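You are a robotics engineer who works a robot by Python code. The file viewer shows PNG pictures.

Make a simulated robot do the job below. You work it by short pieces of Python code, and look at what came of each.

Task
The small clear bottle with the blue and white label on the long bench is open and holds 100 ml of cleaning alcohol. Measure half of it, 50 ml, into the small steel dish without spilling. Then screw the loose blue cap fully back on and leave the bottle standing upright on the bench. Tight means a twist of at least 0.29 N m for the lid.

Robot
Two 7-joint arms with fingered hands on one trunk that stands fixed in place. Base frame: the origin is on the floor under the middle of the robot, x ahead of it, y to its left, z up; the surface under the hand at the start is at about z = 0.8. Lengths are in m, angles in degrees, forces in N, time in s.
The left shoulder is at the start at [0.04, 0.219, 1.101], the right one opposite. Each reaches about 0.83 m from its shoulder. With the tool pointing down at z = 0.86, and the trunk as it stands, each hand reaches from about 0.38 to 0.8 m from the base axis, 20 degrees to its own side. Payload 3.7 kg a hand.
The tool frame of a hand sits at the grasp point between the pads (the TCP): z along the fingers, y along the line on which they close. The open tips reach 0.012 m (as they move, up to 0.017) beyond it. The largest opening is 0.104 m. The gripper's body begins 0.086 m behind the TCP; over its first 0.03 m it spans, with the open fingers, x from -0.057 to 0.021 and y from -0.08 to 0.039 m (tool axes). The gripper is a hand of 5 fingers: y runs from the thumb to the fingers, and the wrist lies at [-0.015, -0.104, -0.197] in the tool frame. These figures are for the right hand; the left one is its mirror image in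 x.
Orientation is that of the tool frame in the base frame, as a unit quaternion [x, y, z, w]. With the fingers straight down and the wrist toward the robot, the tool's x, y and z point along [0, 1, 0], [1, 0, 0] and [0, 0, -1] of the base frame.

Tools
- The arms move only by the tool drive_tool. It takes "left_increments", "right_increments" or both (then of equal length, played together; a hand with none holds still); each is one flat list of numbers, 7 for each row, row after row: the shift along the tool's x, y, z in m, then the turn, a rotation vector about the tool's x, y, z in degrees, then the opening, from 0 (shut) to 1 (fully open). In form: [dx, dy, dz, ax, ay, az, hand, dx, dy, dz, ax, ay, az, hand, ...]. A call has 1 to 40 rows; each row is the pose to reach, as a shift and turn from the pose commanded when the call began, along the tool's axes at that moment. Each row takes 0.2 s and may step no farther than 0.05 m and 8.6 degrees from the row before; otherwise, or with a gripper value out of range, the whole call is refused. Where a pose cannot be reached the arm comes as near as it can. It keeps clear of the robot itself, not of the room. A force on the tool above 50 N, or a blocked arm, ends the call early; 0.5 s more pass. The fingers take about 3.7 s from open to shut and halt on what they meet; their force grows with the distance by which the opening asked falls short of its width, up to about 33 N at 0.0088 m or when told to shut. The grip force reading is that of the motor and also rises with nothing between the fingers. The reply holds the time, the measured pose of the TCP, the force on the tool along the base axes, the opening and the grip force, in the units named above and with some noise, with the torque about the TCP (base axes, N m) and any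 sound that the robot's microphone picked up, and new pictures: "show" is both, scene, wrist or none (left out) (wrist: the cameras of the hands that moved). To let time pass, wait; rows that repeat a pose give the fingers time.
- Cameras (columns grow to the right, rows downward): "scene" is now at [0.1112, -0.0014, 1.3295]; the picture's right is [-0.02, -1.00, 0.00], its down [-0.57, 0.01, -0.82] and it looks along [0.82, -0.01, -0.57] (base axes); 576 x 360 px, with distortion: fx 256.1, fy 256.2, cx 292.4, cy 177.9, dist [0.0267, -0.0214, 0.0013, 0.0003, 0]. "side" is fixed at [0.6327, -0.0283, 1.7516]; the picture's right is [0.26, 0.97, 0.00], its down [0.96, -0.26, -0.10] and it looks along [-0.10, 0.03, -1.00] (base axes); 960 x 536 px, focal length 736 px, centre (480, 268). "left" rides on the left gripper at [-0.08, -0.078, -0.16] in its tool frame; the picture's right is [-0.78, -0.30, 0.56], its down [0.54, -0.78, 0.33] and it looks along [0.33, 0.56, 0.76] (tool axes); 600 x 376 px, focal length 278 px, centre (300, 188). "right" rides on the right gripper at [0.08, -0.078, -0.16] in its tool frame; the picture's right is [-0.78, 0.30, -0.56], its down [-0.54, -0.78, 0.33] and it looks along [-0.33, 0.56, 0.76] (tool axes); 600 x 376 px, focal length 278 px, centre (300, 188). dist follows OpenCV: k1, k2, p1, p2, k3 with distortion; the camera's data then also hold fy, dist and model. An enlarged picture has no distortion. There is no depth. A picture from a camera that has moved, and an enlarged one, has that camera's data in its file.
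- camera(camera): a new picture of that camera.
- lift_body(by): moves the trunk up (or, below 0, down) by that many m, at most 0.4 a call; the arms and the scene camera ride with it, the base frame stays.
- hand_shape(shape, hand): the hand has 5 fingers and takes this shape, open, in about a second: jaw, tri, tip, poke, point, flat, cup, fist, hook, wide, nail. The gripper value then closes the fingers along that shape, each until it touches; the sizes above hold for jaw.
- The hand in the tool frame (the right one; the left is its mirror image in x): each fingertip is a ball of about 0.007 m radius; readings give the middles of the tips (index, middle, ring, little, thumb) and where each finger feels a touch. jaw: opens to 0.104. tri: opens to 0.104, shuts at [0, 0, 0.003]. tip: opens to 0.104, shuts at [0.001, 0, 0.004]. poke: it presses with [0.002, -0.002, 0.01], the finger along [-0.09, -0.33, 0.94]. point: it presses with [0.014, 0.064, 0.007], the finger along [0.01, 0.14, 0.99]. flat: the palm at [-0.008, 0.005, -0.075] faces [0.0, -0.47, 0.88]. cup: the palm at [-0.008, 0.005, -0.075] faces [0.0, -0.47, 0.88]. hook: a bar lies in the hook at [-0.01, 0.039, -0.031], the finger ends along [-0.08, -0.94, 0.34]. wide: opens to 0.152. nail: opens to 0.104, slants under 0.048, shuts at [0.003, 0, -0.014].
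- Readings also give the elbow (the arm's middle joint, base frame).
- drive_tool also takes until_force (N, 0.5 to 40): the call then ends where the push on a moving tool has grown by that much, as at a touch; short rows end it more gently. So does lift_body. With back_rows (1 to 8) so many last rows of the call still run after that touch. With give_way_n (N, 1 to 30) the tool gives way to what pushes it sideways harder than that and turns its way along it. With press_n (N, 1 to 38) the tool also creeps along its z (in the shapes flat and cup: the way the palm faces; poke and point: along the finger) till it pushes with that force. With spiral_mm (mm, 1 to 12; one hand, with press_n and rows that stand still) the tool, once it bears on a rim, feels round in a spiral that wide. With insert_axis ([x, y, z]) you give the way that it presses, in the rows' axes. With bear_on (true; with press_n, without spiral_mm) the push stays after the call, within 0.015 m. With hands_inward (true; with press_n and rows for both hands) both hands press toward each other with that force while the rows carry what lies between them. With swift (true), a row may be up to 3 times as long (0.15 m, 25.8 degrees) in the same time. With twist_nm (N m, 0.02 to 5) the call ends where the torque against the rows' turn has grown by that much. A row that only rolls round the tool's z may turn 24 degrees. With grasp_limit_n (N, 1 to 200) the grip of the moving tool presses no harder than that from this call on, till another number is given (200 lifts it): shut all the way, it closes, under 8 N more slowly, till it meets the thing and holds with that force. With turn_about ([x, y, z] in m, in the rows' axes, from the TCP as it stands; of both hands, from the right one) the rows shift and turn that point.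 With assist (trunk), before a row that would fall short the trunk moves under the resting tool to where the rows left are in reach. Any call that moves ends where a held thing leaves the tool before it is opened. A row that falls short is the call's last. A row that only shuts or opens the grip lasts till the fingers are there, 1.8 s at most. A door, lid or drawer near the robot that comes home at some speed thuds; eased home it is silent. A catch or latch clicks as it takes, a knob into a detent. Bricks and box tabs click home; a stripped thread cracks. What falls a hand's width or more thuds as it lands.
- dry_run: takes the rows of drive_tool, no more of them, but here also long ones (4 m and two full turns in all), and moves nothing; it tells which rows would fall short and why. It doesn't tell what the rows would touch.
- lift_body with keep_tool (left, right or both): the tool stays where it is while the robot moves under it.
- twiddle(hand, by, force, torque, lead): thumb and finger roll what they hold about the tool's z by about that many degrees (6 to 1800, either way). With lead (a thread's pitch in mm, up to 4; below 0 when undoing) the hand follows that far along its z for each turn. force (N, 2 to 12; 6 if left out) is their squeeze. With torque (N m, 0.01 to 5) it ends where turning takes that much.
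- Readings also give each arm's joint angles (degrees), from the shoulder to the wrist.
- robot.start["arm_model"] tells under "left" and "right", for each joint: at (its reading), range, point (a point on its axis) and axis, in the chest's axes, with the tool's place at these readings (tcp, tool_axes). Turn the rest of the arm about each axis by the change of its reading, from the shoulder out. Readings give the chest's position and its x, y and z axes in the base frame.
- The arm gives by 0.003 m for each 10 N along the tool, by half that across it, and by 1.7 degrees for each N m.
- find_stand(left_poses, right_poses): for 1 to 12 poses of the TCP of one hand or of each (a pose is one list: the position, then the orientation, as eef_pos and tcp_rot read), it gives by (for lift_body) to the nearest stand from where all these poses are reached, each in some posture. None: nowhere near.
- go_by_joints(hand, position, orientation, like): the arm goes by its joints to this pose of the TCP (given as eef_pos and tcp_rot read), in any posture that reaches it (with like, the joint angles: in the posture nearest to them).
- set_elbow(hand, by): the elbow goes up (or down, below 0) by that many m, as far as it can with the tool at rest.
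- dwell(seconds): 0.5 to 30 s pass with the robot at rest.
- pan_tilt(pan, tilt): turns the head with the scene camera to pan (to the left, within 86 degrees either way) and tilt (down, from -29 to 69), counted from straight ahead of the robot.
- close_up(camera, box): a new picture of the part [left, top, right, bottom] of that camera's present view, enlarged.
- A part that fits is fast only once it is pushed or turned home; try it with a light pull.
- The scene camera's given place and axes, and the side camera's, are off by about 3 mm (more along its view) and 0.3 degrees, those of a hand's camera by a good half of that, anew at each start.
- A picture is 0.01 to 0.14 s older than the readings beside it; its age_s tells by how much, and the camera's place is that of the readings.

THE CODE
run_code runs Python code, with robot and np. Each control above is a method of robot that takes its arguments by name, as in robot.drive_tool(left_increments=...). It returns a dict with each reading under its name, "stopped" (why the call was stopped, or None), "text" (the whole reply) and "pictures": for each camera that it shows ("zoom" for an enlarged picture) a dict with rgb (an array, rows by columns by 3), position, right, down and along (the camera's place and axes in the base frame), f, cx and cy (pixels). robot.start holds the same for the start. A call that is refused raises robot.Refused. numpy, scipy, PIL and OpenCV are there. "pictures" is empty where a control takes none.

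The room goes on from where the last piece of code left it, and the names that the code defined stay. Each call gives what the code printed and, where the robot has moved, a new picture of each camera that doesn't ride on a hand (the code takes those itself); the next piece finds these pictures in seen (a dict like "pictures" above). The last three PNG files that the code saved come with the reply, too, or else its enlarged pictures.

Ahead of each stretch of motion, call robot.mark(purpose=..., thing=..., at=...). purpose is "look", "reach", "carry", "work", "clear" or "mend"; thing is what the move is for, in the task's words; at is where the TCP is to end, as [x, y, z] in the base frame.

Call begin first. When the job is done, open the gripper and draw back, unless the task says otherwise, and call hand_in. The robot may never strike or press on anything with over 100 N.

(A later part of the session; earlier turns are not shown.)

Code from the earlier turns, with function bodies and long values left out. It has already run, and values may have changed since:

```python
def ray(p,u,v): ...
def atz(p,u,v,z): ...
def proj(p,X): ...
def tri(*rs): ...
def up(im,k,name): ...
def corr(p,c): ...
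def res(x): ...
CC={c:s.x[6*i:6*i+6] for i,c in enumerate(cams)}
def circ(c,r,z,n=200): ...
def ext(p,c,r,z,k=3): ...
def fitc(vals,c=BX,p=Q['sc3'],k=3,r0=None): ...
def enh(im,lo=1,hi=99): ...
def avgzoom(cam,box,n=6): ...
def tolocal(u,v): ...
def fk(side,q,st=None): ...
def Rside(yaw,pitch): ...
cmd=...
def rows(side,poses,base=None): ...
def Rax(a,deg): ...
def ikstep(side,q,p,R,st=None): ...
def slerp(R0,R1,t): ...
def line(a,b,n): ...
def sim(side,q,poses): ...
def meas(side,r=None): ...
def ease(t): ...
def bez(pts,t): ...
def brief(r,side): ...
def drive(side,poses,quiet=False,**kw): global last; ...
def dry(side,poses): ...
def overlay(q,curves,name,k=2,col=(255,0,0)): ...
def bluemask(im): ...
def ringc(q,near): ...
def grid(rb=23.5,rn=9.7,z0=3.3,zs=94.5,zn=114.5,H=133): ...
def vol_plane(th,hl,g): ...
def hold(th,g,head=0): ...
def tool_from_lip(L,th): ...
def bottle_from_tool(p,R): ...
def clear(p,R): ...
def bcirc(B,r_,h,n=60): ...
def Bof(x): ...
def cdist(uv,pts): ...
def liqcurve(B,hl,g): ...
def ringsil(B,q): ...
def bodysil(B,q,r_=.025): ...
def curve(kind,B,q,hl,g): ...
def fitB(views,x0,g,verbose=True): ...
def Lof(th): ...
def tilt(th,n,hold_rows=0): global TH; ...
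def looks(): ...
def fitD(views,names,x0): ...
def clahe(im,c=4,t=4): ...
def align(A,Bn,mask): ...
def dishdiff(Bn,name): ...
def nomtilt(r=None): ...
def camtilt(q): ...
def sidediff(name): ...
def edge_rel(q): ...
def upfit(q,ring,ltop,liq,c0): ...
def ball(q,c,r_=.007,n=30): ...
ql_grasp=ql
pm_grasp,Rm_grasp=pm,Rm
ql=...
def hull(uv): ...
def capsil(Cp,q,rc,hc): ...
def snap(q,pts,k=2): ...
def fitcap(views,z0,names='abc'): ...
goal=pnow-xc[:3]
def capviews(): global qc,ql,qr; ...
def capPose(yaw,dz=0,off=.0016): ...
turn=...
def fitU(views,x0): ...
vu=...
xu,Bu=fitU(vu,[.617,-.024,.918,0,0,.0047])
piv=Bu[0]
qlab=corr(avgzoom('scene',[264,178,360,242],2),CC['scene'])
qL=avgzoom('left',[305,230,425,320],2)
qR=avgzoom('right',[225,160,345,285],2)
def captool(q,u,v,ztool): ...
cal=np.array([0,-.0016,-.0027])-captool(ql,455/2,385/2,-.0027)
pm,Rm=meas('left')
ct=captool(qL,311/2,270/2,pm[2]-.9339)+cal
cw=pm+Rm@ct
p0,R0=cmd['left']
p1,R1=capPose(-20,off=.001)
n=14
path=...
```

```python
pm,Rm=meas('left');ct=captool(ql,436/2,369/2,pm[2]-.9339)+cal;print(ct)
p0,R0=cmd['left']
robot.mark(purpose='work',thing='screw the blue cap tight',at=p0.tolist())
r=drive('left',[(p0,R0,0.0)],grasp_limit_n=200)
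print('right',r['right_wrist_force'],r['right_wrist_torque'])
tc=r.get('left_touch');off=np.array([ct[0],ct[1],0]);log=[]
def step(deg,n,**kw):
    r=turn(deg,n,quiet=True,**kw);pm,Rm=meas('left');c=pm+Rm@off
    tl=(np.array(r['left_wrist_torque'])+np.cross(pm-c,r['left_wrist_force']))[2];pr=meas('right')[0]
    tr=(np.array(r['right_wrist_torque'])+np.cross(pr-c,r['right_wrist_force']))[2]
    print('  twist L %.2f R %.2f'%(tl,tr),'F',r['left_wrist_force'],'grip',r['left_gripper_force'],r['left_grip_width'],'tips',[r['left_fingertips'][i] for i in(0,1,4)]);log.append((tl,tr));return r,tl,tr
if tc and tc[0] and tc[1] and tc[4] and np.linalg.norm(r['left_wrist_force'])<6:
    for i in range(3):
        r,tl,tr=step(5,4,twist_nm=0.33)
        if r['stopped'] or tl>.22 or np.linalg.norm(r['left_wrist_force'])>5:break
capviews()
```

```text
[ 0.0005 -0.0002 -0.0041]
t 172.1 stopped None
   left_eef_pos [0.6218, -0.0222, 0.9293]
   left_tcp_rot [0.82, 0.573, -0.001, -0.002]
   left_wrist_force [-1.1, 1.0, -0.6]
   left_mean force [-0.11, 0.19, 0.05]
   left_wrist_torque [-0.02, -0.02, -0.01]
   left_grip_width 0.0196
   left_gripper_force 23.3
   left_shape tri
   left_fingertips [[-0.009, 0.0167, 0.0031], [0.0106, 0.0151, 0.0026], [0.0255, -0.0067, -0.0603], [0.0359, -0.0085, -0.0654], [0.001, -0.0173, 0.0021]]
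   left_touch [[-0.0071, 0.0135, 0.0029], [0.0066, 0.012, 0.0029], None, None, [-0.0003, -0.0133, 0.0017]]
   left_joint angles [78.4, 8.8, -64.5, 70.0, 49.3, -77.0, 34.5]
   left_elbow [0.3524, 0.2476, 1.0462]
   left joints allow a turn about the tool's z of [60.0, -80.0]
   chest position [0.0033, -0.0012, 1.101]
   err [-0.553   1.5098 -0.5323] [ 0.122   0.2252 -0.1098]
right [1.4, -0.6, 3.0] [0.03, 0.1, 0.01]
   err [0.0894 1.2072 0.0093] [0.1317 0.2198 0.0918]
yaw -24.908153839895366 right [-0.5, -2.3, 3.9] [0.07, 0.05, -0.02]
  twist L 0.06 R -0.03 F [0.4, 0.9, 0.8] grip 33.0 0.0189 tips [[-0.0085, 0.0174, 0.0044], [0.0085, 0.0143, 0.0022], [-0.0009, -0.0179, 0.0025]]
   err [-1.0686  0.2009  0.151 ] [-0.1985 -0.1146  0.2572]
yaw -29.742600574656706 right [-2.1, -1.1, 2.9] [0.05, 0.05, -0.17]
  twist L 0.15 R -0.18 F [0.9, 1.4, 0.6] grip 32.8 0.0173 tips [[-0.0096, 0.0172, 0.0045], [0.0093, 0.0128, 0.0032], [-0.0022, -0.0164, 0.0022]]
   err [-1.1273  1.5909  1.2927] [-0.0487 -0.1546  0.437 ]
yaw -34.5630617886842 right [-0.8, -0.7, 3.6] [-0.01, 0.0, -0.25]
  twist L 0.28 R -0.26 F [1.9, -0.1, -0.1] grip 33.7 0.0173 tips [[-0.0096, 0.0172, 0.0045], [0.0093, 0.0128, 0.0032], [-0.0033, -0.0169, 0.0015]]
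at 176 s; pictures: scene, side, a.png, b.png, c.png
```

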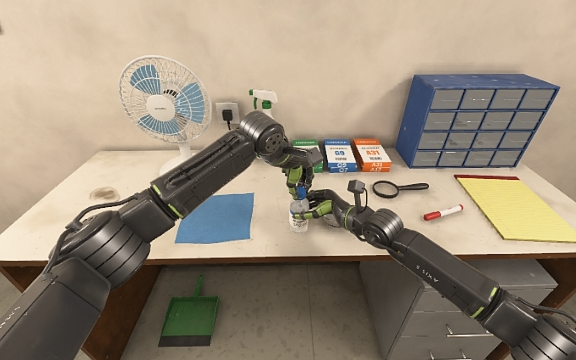

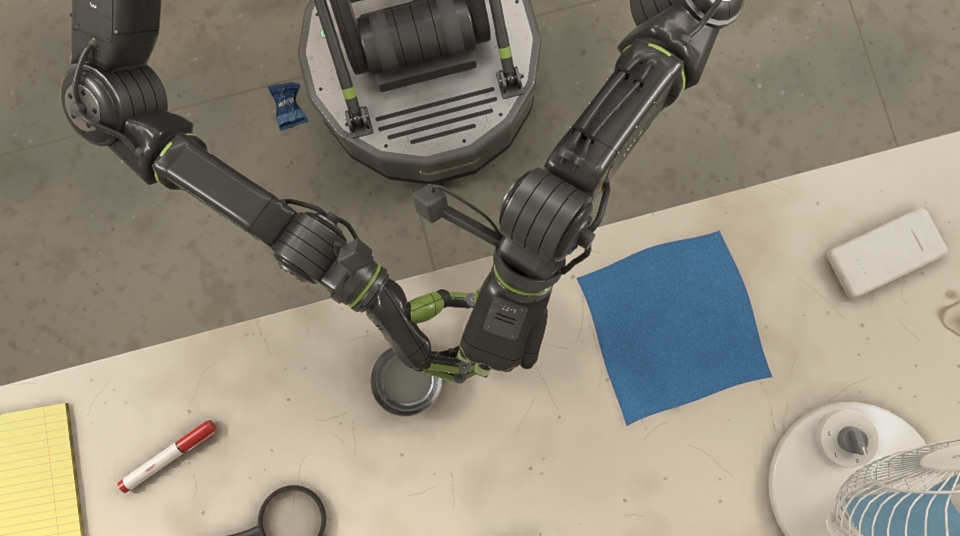

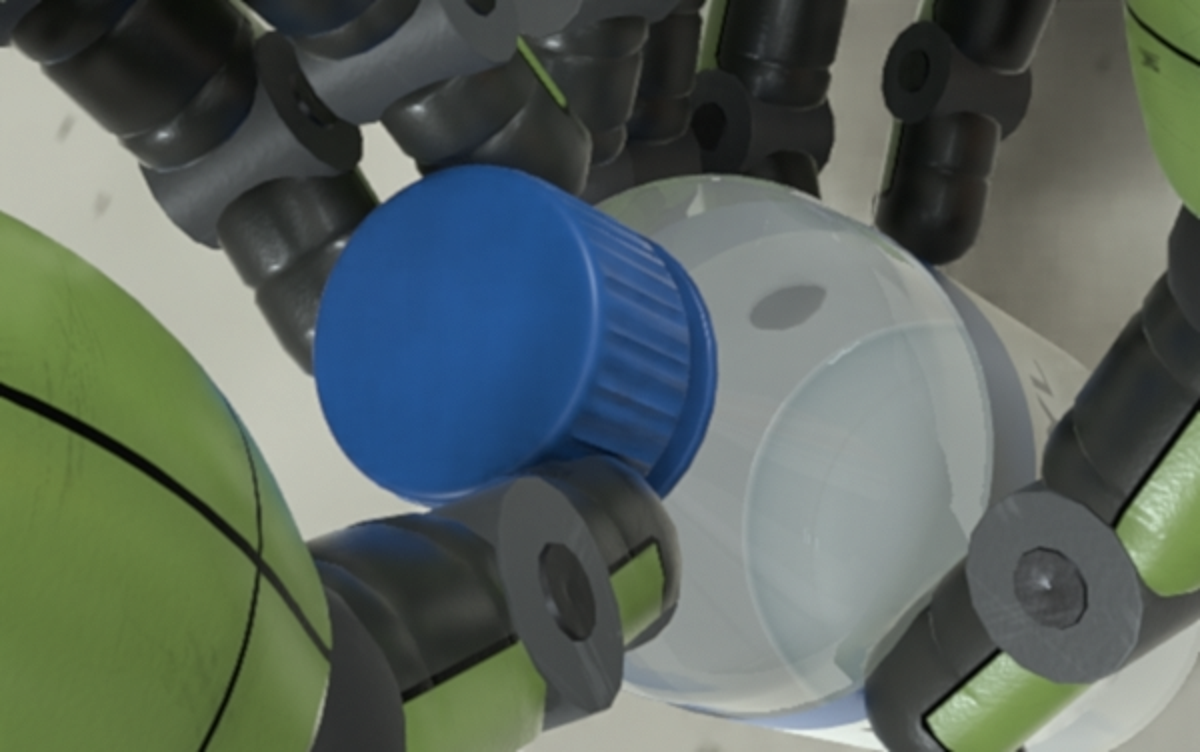

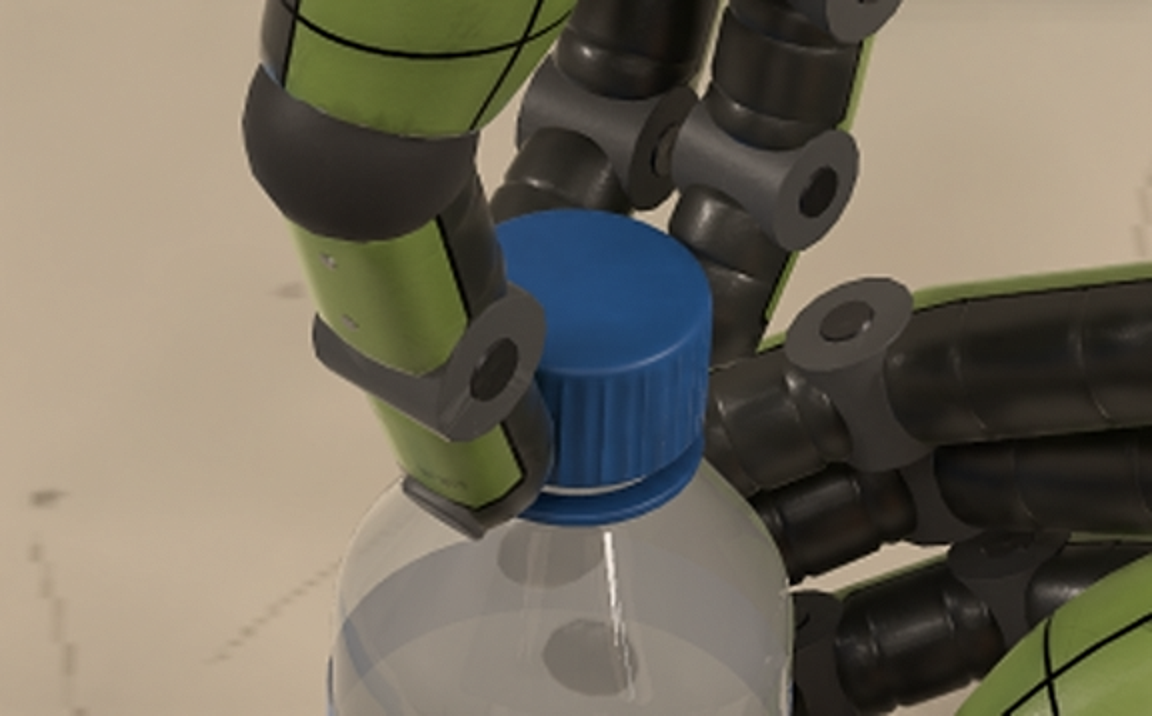

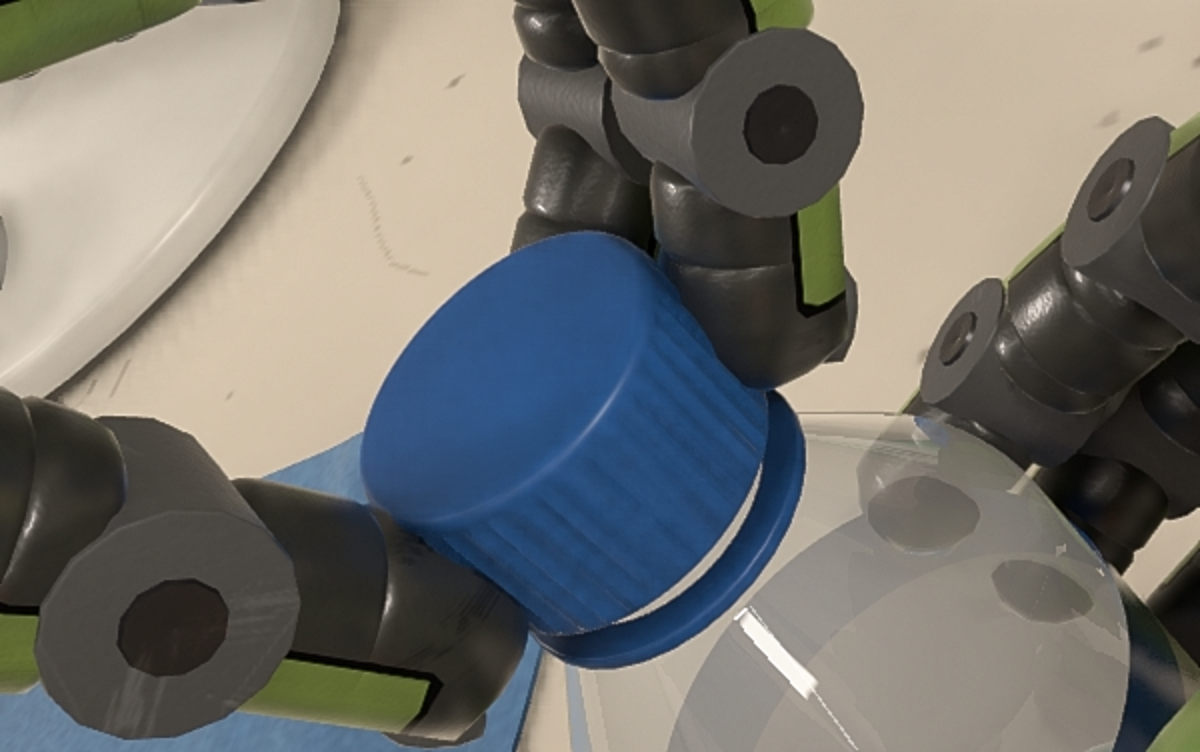

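```python
off=np.array([-.001,.001,0])
for i in range(4):
    r,tl,tr=step(3,3,twist_nm=0.2)
    if r['stopped'] or (tl-tr)/2>.37 or np.linalg.norm(r['left_wrist_force'])>5 or r['left_fingertips'][4][0]<-.0065:break
capviews();qlab2=corr(avgzoom('scene',[264,178,360,242],1),CC['scene']);up(qlab2['rgb'],3,'b.png')
```

```text
err [ 0.6995 -0.02    0.6177] [ 0.0502 -0.103   0.7201]
yaw -37.279929176915225 right [0.3, -1.7, 2.9] [0.05, 0.02, -0.31]
  twist L 0.33 R -0.32 F [-0.1, 2.4, 0.2] grip 32.7 0.0172 tips [[-0.0096, 0.0172, 0.0045], [0.0093, 0.0128, 0.0032], [-0.0031, -0.0174, 0.0022]]
   err [0.6258 0.7729 0.3427] [ 0.1994 -0.1611  0.6944]
yaw -40.30557150009792 right [0.5, -2.5, 3.0] [0.01, 0.03, -0.35]
  twist L 0.38 R -0.36 F [-0.1, 2.3, 0.8] grip 33.1 0.0178 tips [[-0.0095, 0.0179, 0.0047], [0.0103, 0.0136, 0.0032], [-0.0028, -0.0155, 0.002]]
   err [ 0.6518  1.7696 -0.1323] [ 0.2845 -0.3771  0.7733]
yaw -43.22702788200015 right [-7.8, 0.7, 5.8] [0.02, -0.09, 0.03]
  twist L 0.01 R 0.02 F [6.1, -0.6, 0.2] grip 32.9 0.0156 tips [[-0.0093, 0.0151, 0.0025], [0.0098, 0.0073, 0.0007], [0.0121, -0.0052, -0.002]]
at 179 s; pictures: scene, side, a.png, c.png, b.png
```

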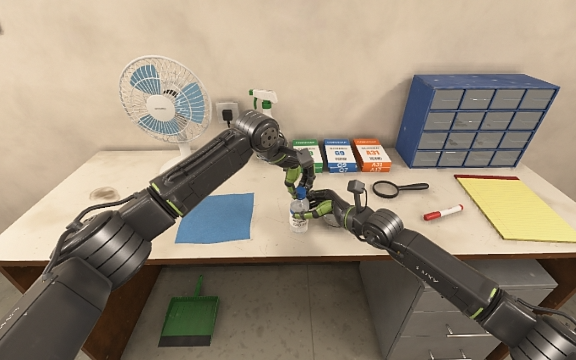

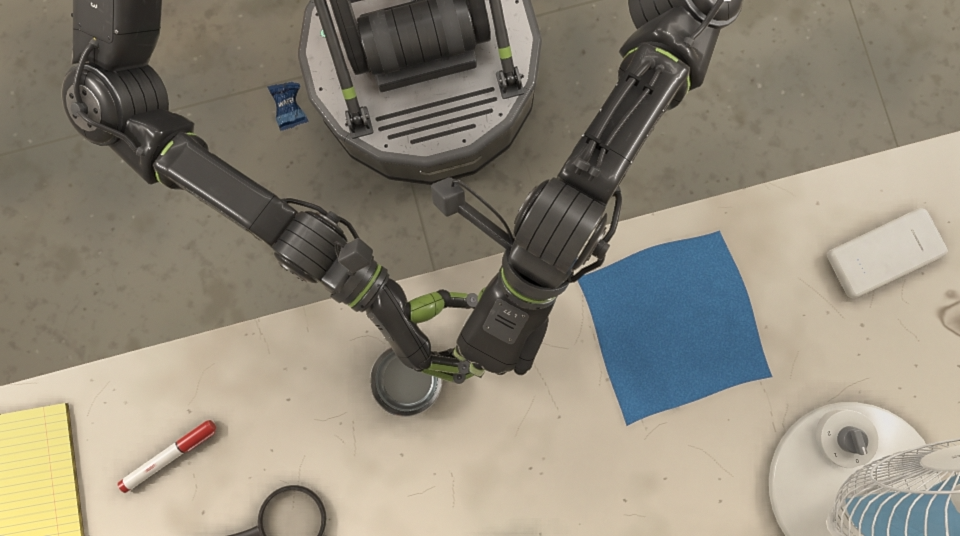

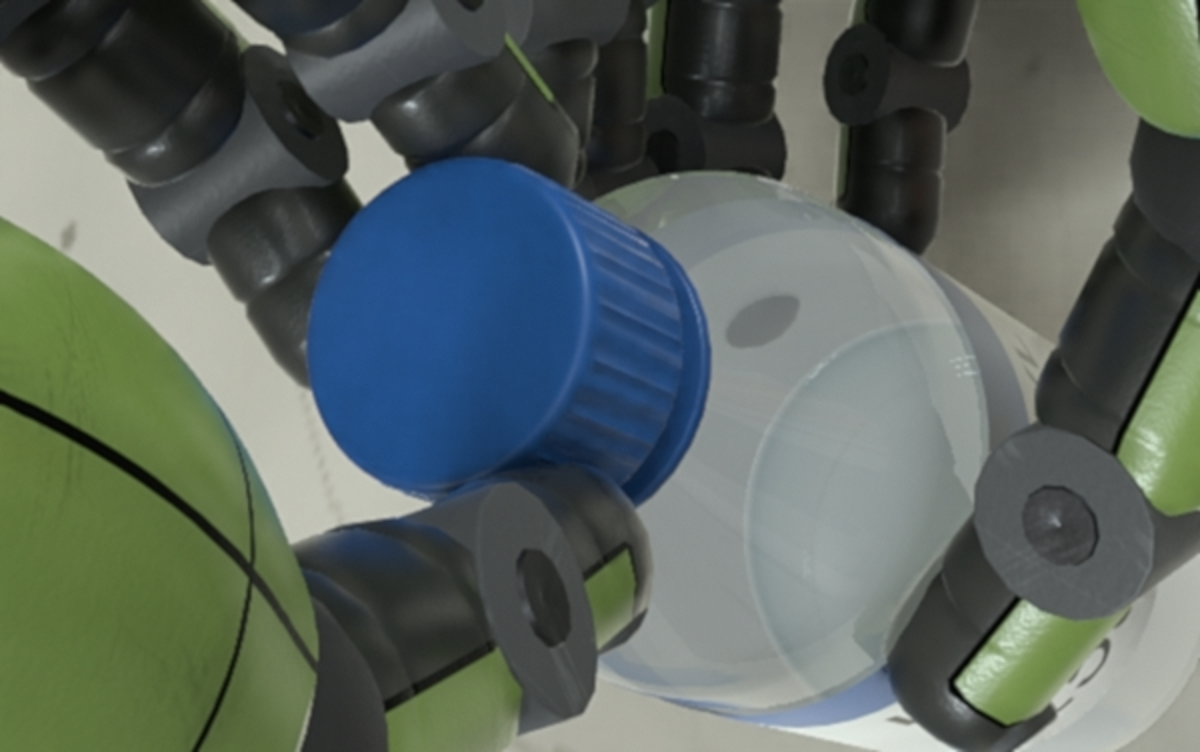

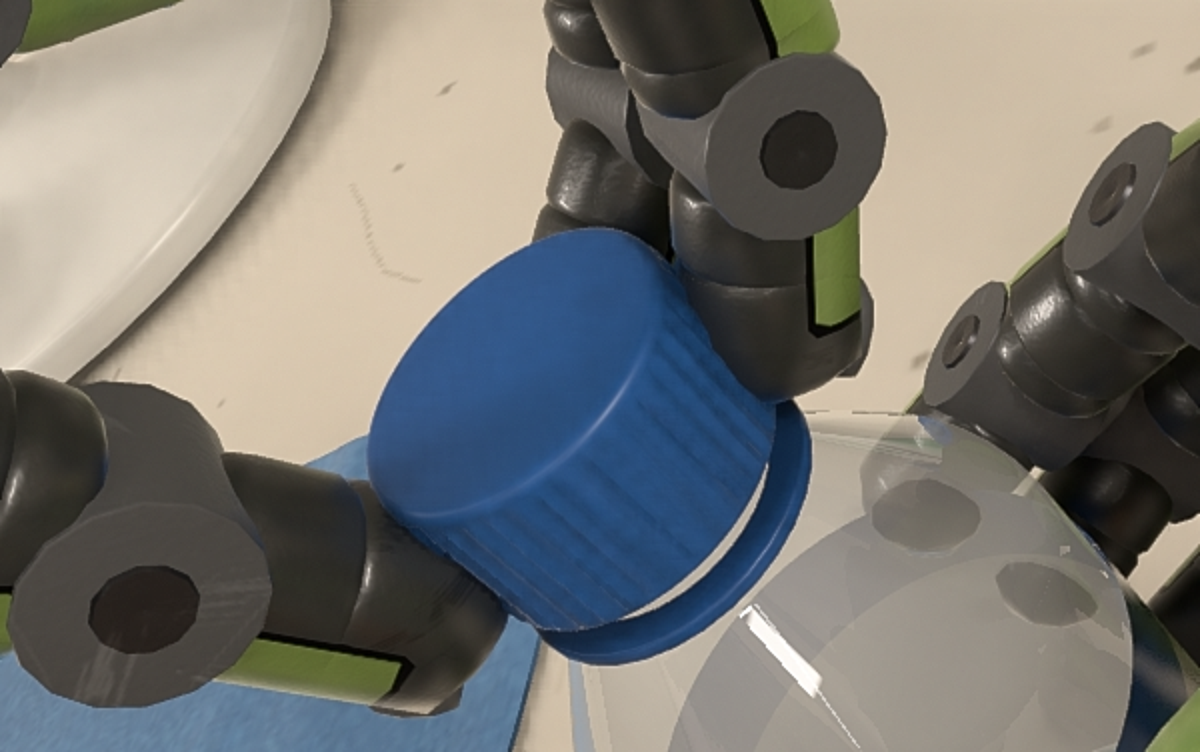

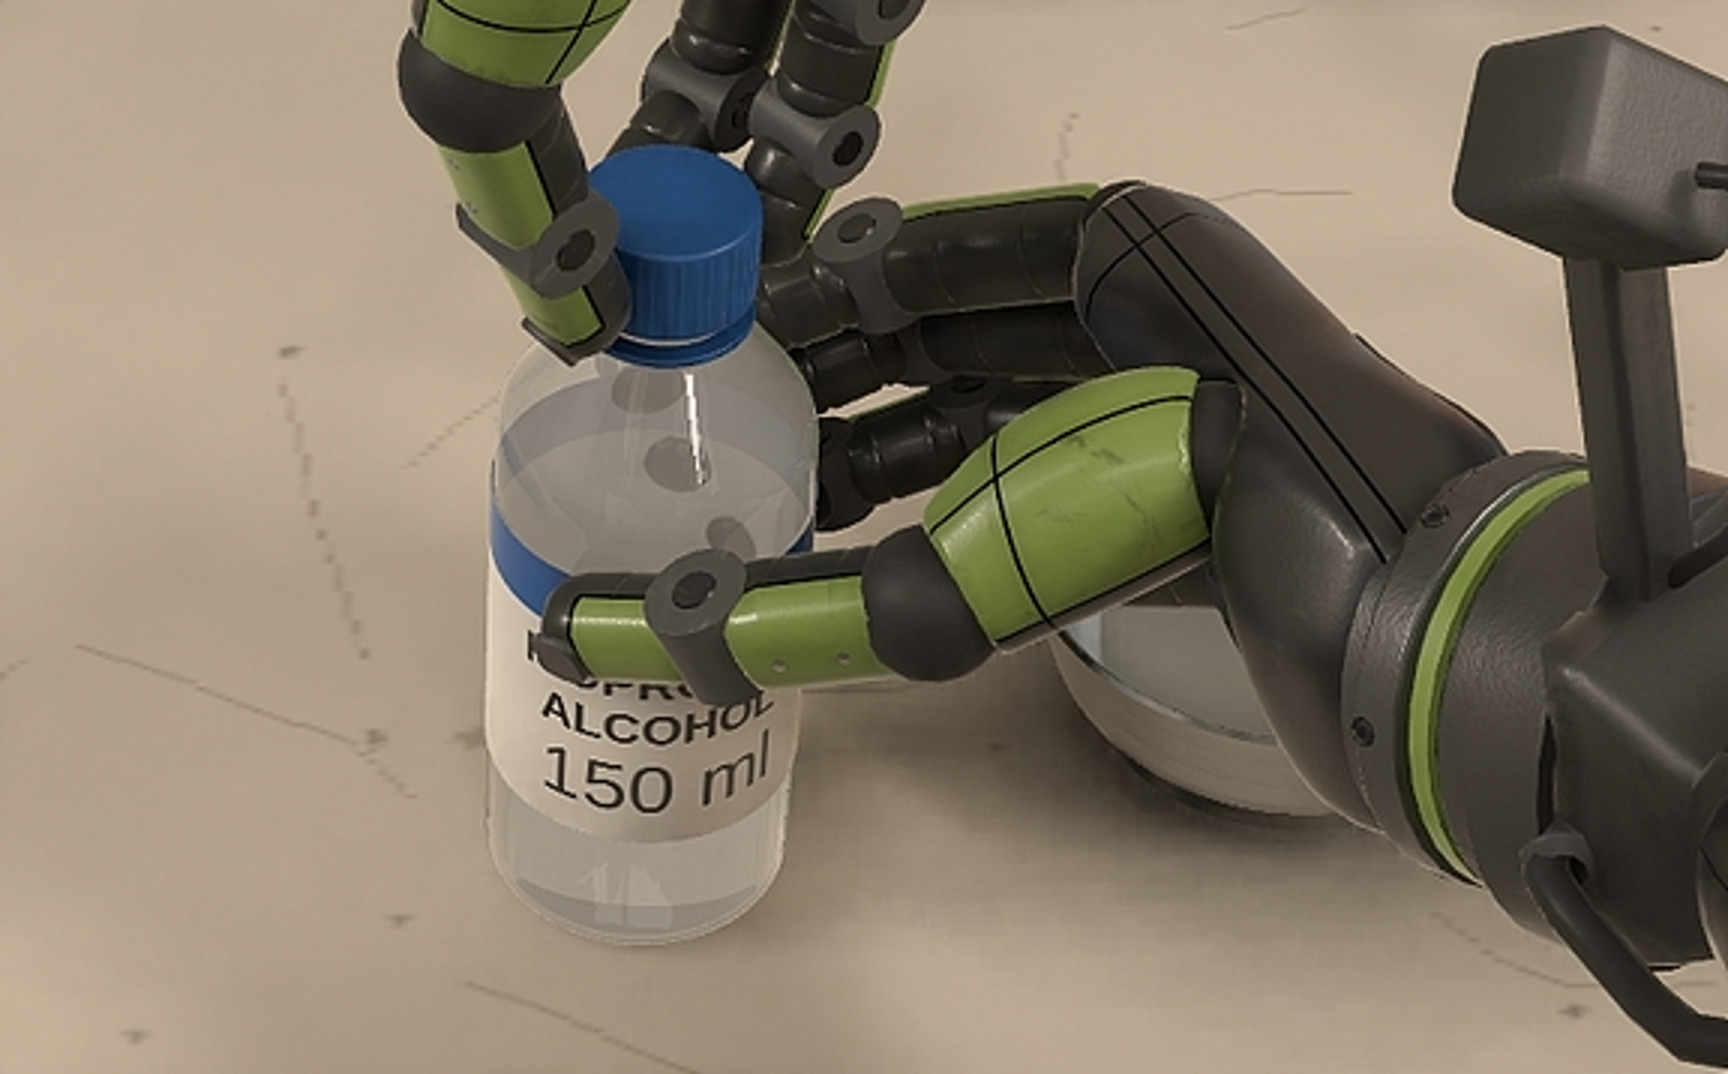

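```python
print(r['text'])
capviews();qlab3=corr(avgzoom('scene',[264,178,360,242],1),CC['scene']);up(qlab3['rgb'],3,'b.png')
```

```text
time: 178.7
left_eef_pos: [0.6231, -0.0219, 0.9295]
left_tcp_rot: [0.918, 0.397, 0.004, -0.001]
left_wrist_force: [6.1, -0.6, 0.2]
left_wrist_torque: [-0.12, -0.03, 0.02]
left_grip_width: 0.0156
left_gripper_force: 32.9
left_shape: tri
left_fingertips: [[-0.0093, 0.0151, 0.0025], [0.0098, 0.0073, 0.0007], [0.0255, -0.0039, -0.0659], [0.0368, -0.0047, -0.0707], [0.0121, -0.0052, -0.002]]
left_touch: [[-0.0084, 0.011, 0.0037], -, -, -, [0.0077, -0.0039, -0.0031]]
left_joint angles: [77.7, 9.6, -60.5, 64.2, 62.9, -71.2, 4.3]
left_elbow: [0.352, 0.2561, 1.043]
right_eef_pos: [0.6242, -0.0247, 0.8764]
right_tcp_rot: [0.65, 0.517, 0.424, -0.36]
right_wrist_force: [-7.8, 0.7, 5.8]
right_wrist_torque: [0.02, -0.09, 0.03]
right_grip_width: 0.0329
right_gripper_force: 20.7
right_shape: jaw
right_fingertips: [[0.0061, 0.0242, 0.0054], [-0.0105, 0.0254, 0.0053], [-0.0277, 0.0244, 0.0002], [-0.0428, 0.0193, -0.0119], [0.0003, -0.0327, 0.0041]]
right_touch: [[0.0064, 0.0196, 0.0044], [-0.0114, 0.0214, 0.0054], [-0.0269, 0.0204, 0.0016], -, [0.0009, -0.0276, 0.0037]]
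right_joint angles: [47.4, 31.3, -54.2, 86.8, -132.0, 25.3, -96.6]
right_elbow: [0.2534, -0.3702, 0.9221]
left joints allow a turn about the tool's z of: [40.0, -100.0]
trunk travel left (down, up): [-0.339, 0.132]
chest position: [0.003, -0.0012, 1.101]
chest axes: [[1.0, -0.0001, -0.0024], [0.0001, 1.0, 0.0008], [0.0024, -0.0008, 1.0]]
head pan, tilt: [-1.0, 34.8]
at 179 s; pictures: a.png, c.png, b.png
```

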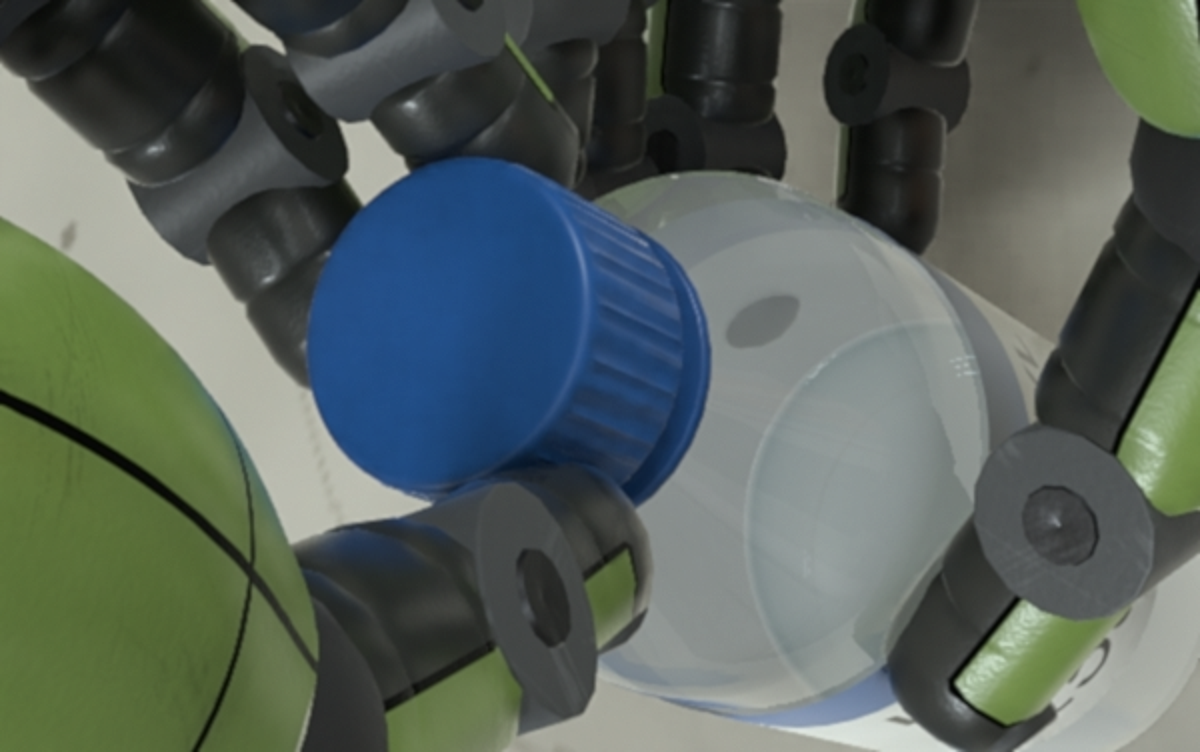

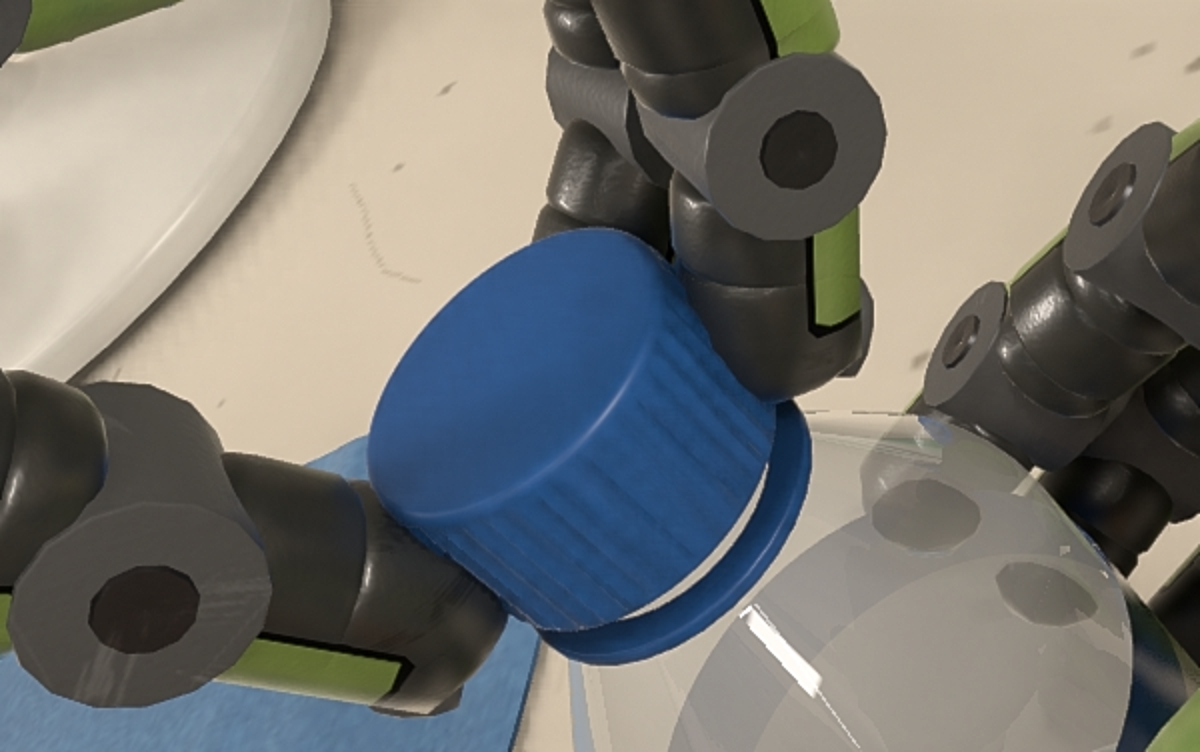

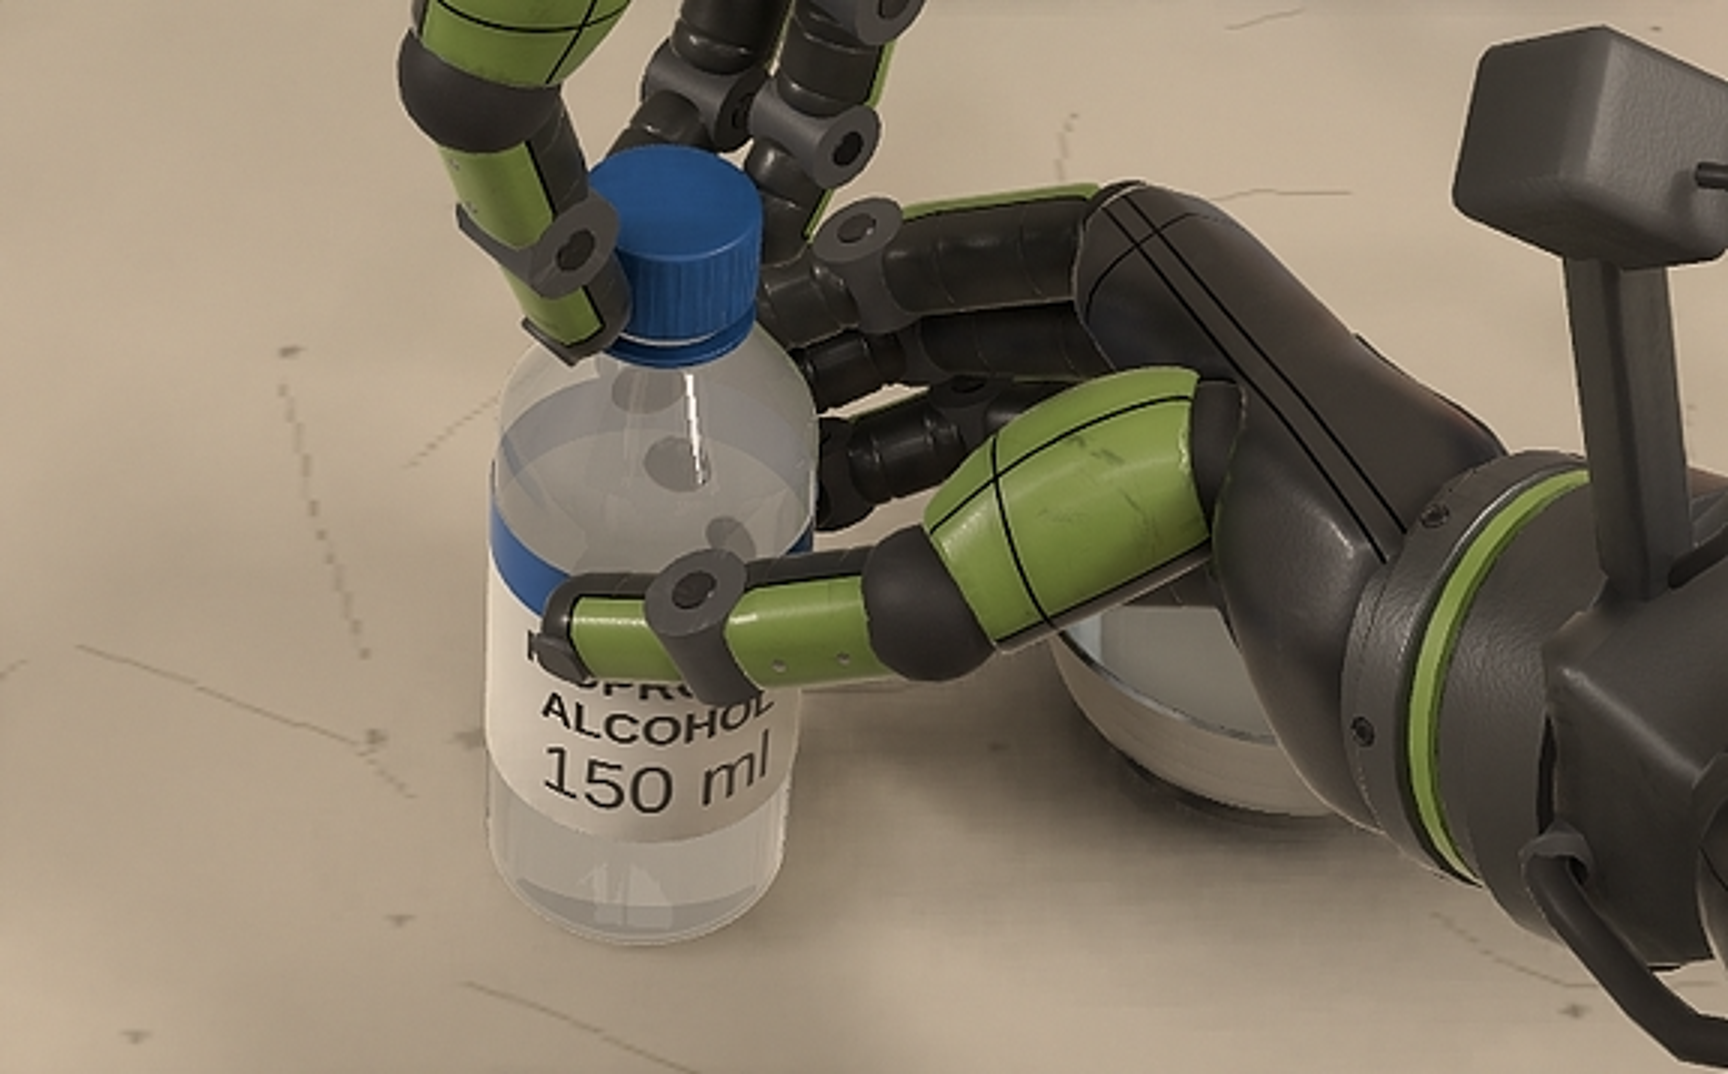

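```python
p0,R0=cmd['left'];p1=p0+[0,.003,.035]
robot.mark(purpose='clear',thing='the blue cap',at=p1.tolist())
path=[(p0+[0,0,z],R0,0.55) for z in(.0003,.0006,.001,.002)]+[(p0+[0,0,.002]+(p1-p0-[0,0,.002])*ease(t),R0,0.55) for t in np.linspace(0,1,7)[1:]]
r=drive('left',path,quiet=True);print(r['text'])
capviews();qlab3=corr(avgzoom('scene',[264,178,360,242],2),CC['scene']);up(qlab3['rgb'],3,'b.png')
```

```text
err [-0.1482  1.8696 -0.1323] [0.0159 0.2557 0.1564]
time: 182.9
left_eef_pos: [0.6223, -0.0188, 0.9645]
left_tcp_rot: [0.92, 0.392, -0.002, -0.001]
left_wrist_force: [-0.4, 0.1, -0.9]
left_wrist_torque: [0.01, 0.0, 0.05]
left_grip_width: 0.0577
left_gripper_force: 0.1
left_shape: tri
left_fingertips: [[-0.0095, 0.0358, 0.0034], [0.0083, 0.0346, 0.0039], [0.0247, -0.007, -0.0557], [0.0378, -0.0078, -0.0613], [0.0005, -0.0365, 0.0029]]
left_joint angles: [80.9, 9.1, -58.6, 62.7, 65.3, -74.5, 2.7]
left_elbow: [0.3537, 0.2551, 1.0615]
right_eef_pos: [0.6229, -0.023, 0.8761]
right_tcp_rot: [0.649, 0.519, 0.421, -0.363]
right_wrist_force: [-2.2, 0.0, 4.4]
right_wrist_torque: [0.09, 0.23, 0.01]
right_grip_width: 0.0348
right_gripper_force: 19.5
right_shape: jaw
right_fingertips: [[0.0076, 0.0203, 0.0047], [-0.0103, 0.0244, 0.0037], [-0.0276, 0.0259, -0.0001], [-0.0428, 0.0193, -0.0119], [-0.0048, -0.036, 0.0029]]
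right_touch: [[0.0059, 0.0172, 0.0048], [-0.0125, 0.0216, 0.0044], [-0.0273, 0.021, 0.0021], -, [-0.0039, -0.0302, 0.0032]]
right_joint angles: [48.0, 31.4, -55.0, 86.4, -130.2, 25.1, -97.4]
right_elbow: [0.2535, -0.3719, 0.924]
left joints allow a turn about the tool's z of: [40.0, -100.0]
trunk travel left (down, up): [-0.339, 0.132]
chest position: [0.0026, -0.0009, 1.101]
chest axes: [[1.0, 0.0, -0.0019], [0.0, 1.0, 0.0006], [0.0019, -0.0006, 1.0]]
head pan, tilt: [-1.0, 34.8]
at 183 s; pictures: scene, side, a.png, c.png, b.png
```

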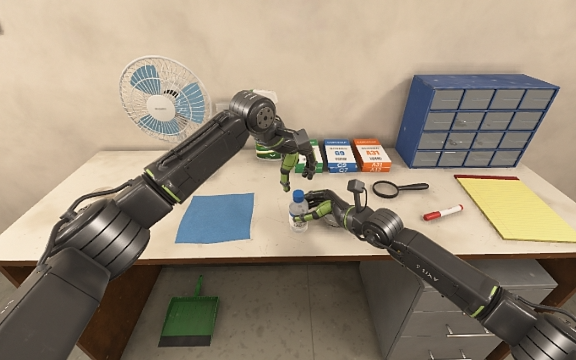

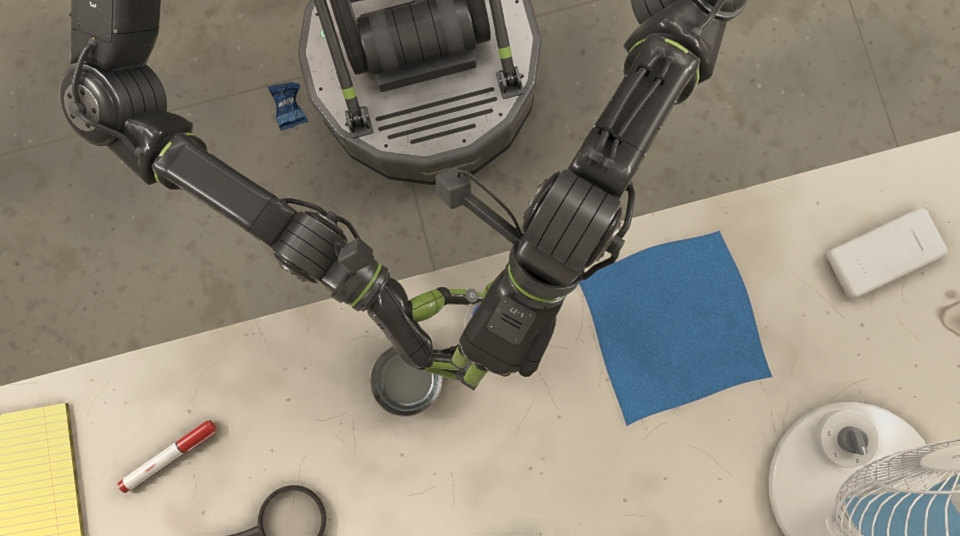

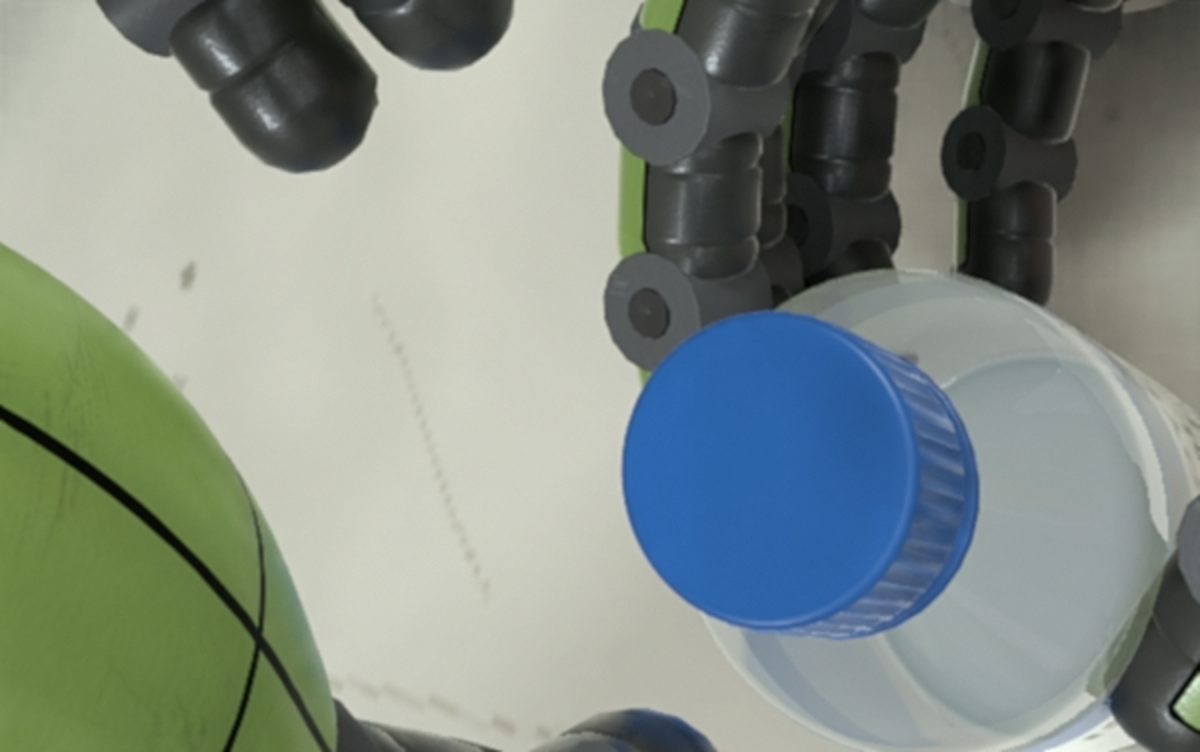

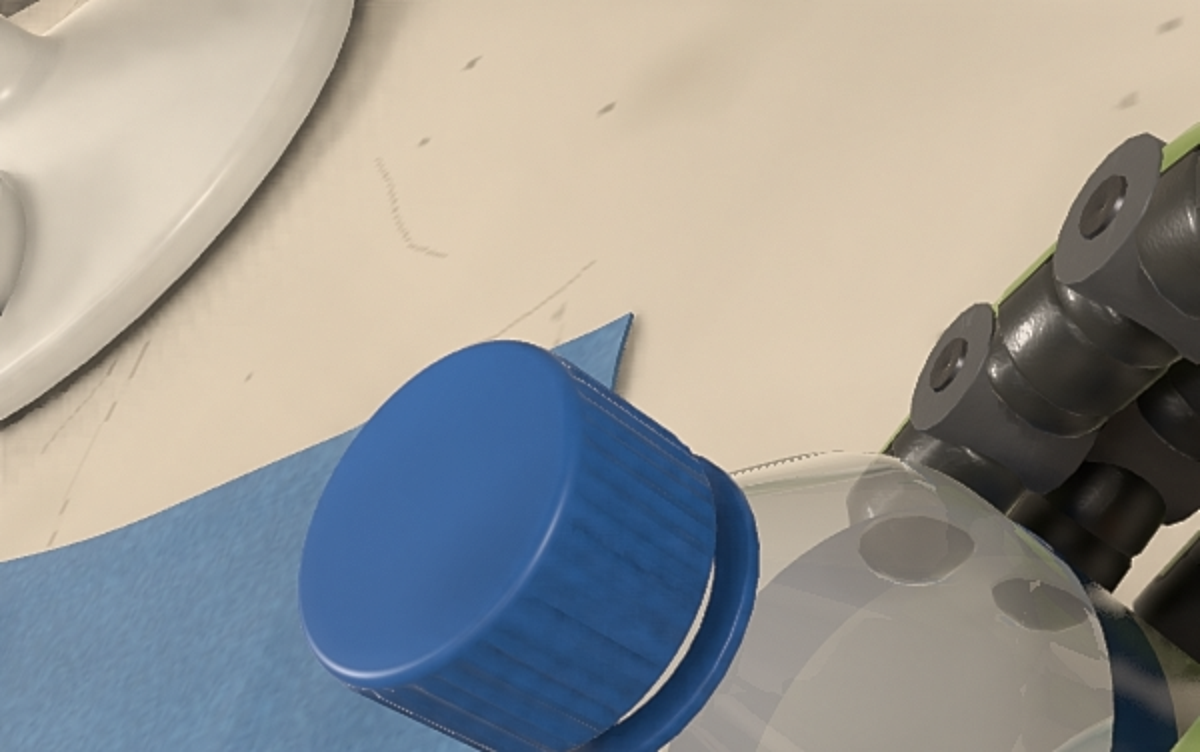

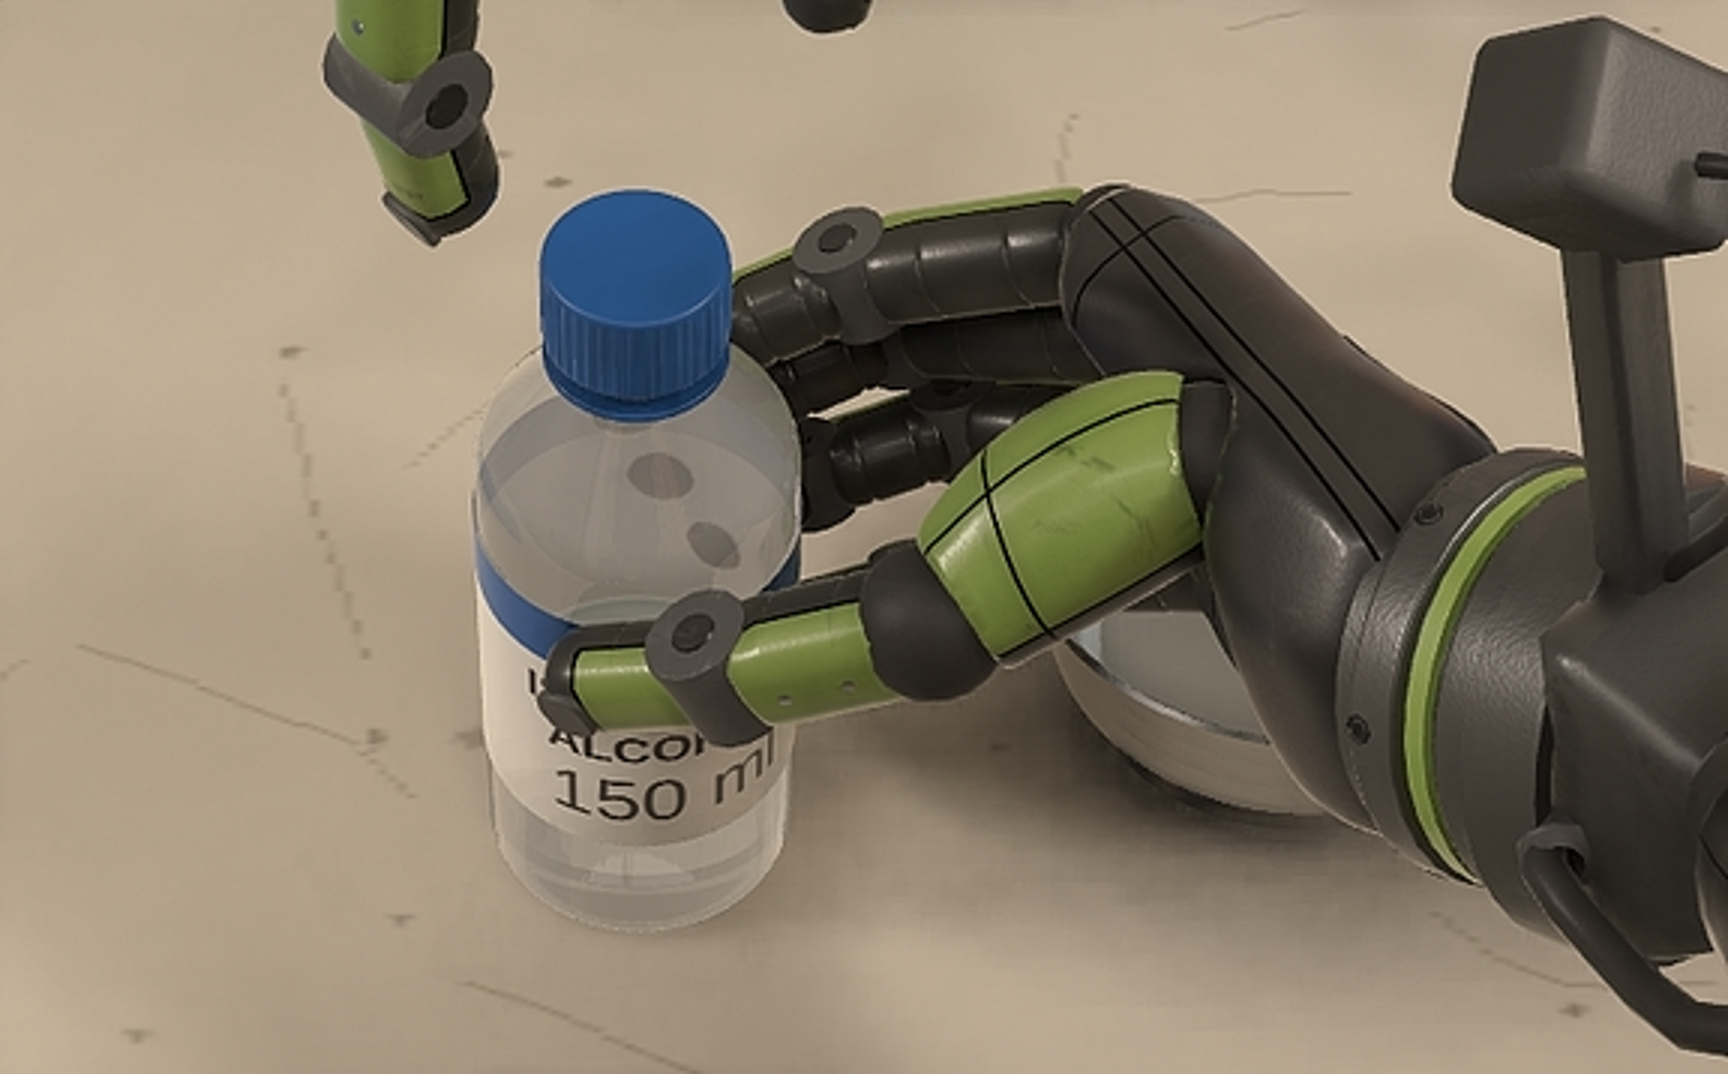

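```python
qR_before,qlab_before=qR,qlab
qR=avgzoom('right',[225,160,345,285],2);up(qR['rgb'],2,'b.png')
vu=[(qlab3,3,{'cap':snap(qlab3,[(636,189),(696,205),(728,245),(731,320),(578,204),(541,262),(542,335)],3),'ring':snap(qlab3,[(546,375),(578,408),(636,422),(694,406),(726,372)],3),
'lsil':[(473,550),(484,720),(802,560),(794,730)],'lbot':[(506,792),(566,833),(640,846),(714,831),(772,790)],'body':[(492,820),(788,820)]}),
(ql,2,{'cap':snap(ql,[(770,311),(700,331),(647,385),(622,465),(636,540),(683,600),(850,332),(900,358),(800,637)]),'ring':snap(ql,[(958,415),(979,485),(970,548),(935,603),(885,631)]),'lsil':[(1130,361),(1190,405)]})]
xu,Bu=fitU(vu,[.607,-.024,.918,0,-.008,.0044])
```

```text
0 cap [-0.   0.   0.3  0.1 -0.1  0.1  0.3]
0 ring [ 0.2 -0.  -0.1  0.   0.2]
0 lsil [-0.3  0.2 -0.2  0.1]
0 lbot [ 0.4  0.  -0.2 -0.1  0.2]
0 body [ 0.2 -0.1]
1 cap [-0.1 -0.1  0.   0.   0.   0.1 -0.1 -0.1 -0.2]
1 ring [ 0.1  0.1 -0.  -0.   0. ]
1 lsil [-0.1  0.3]
ring [ 0.6117 -0.0211  0.9156] tilt [-1.1489 -7.6395] cap 4.018287398561748 base [ 0.6271 -0.0234  0.8004] shifts [ 0.4488  0.369   0.0088 -0.2546 -0.4032  0.0428]
at 183 s; pictures: b.png
```

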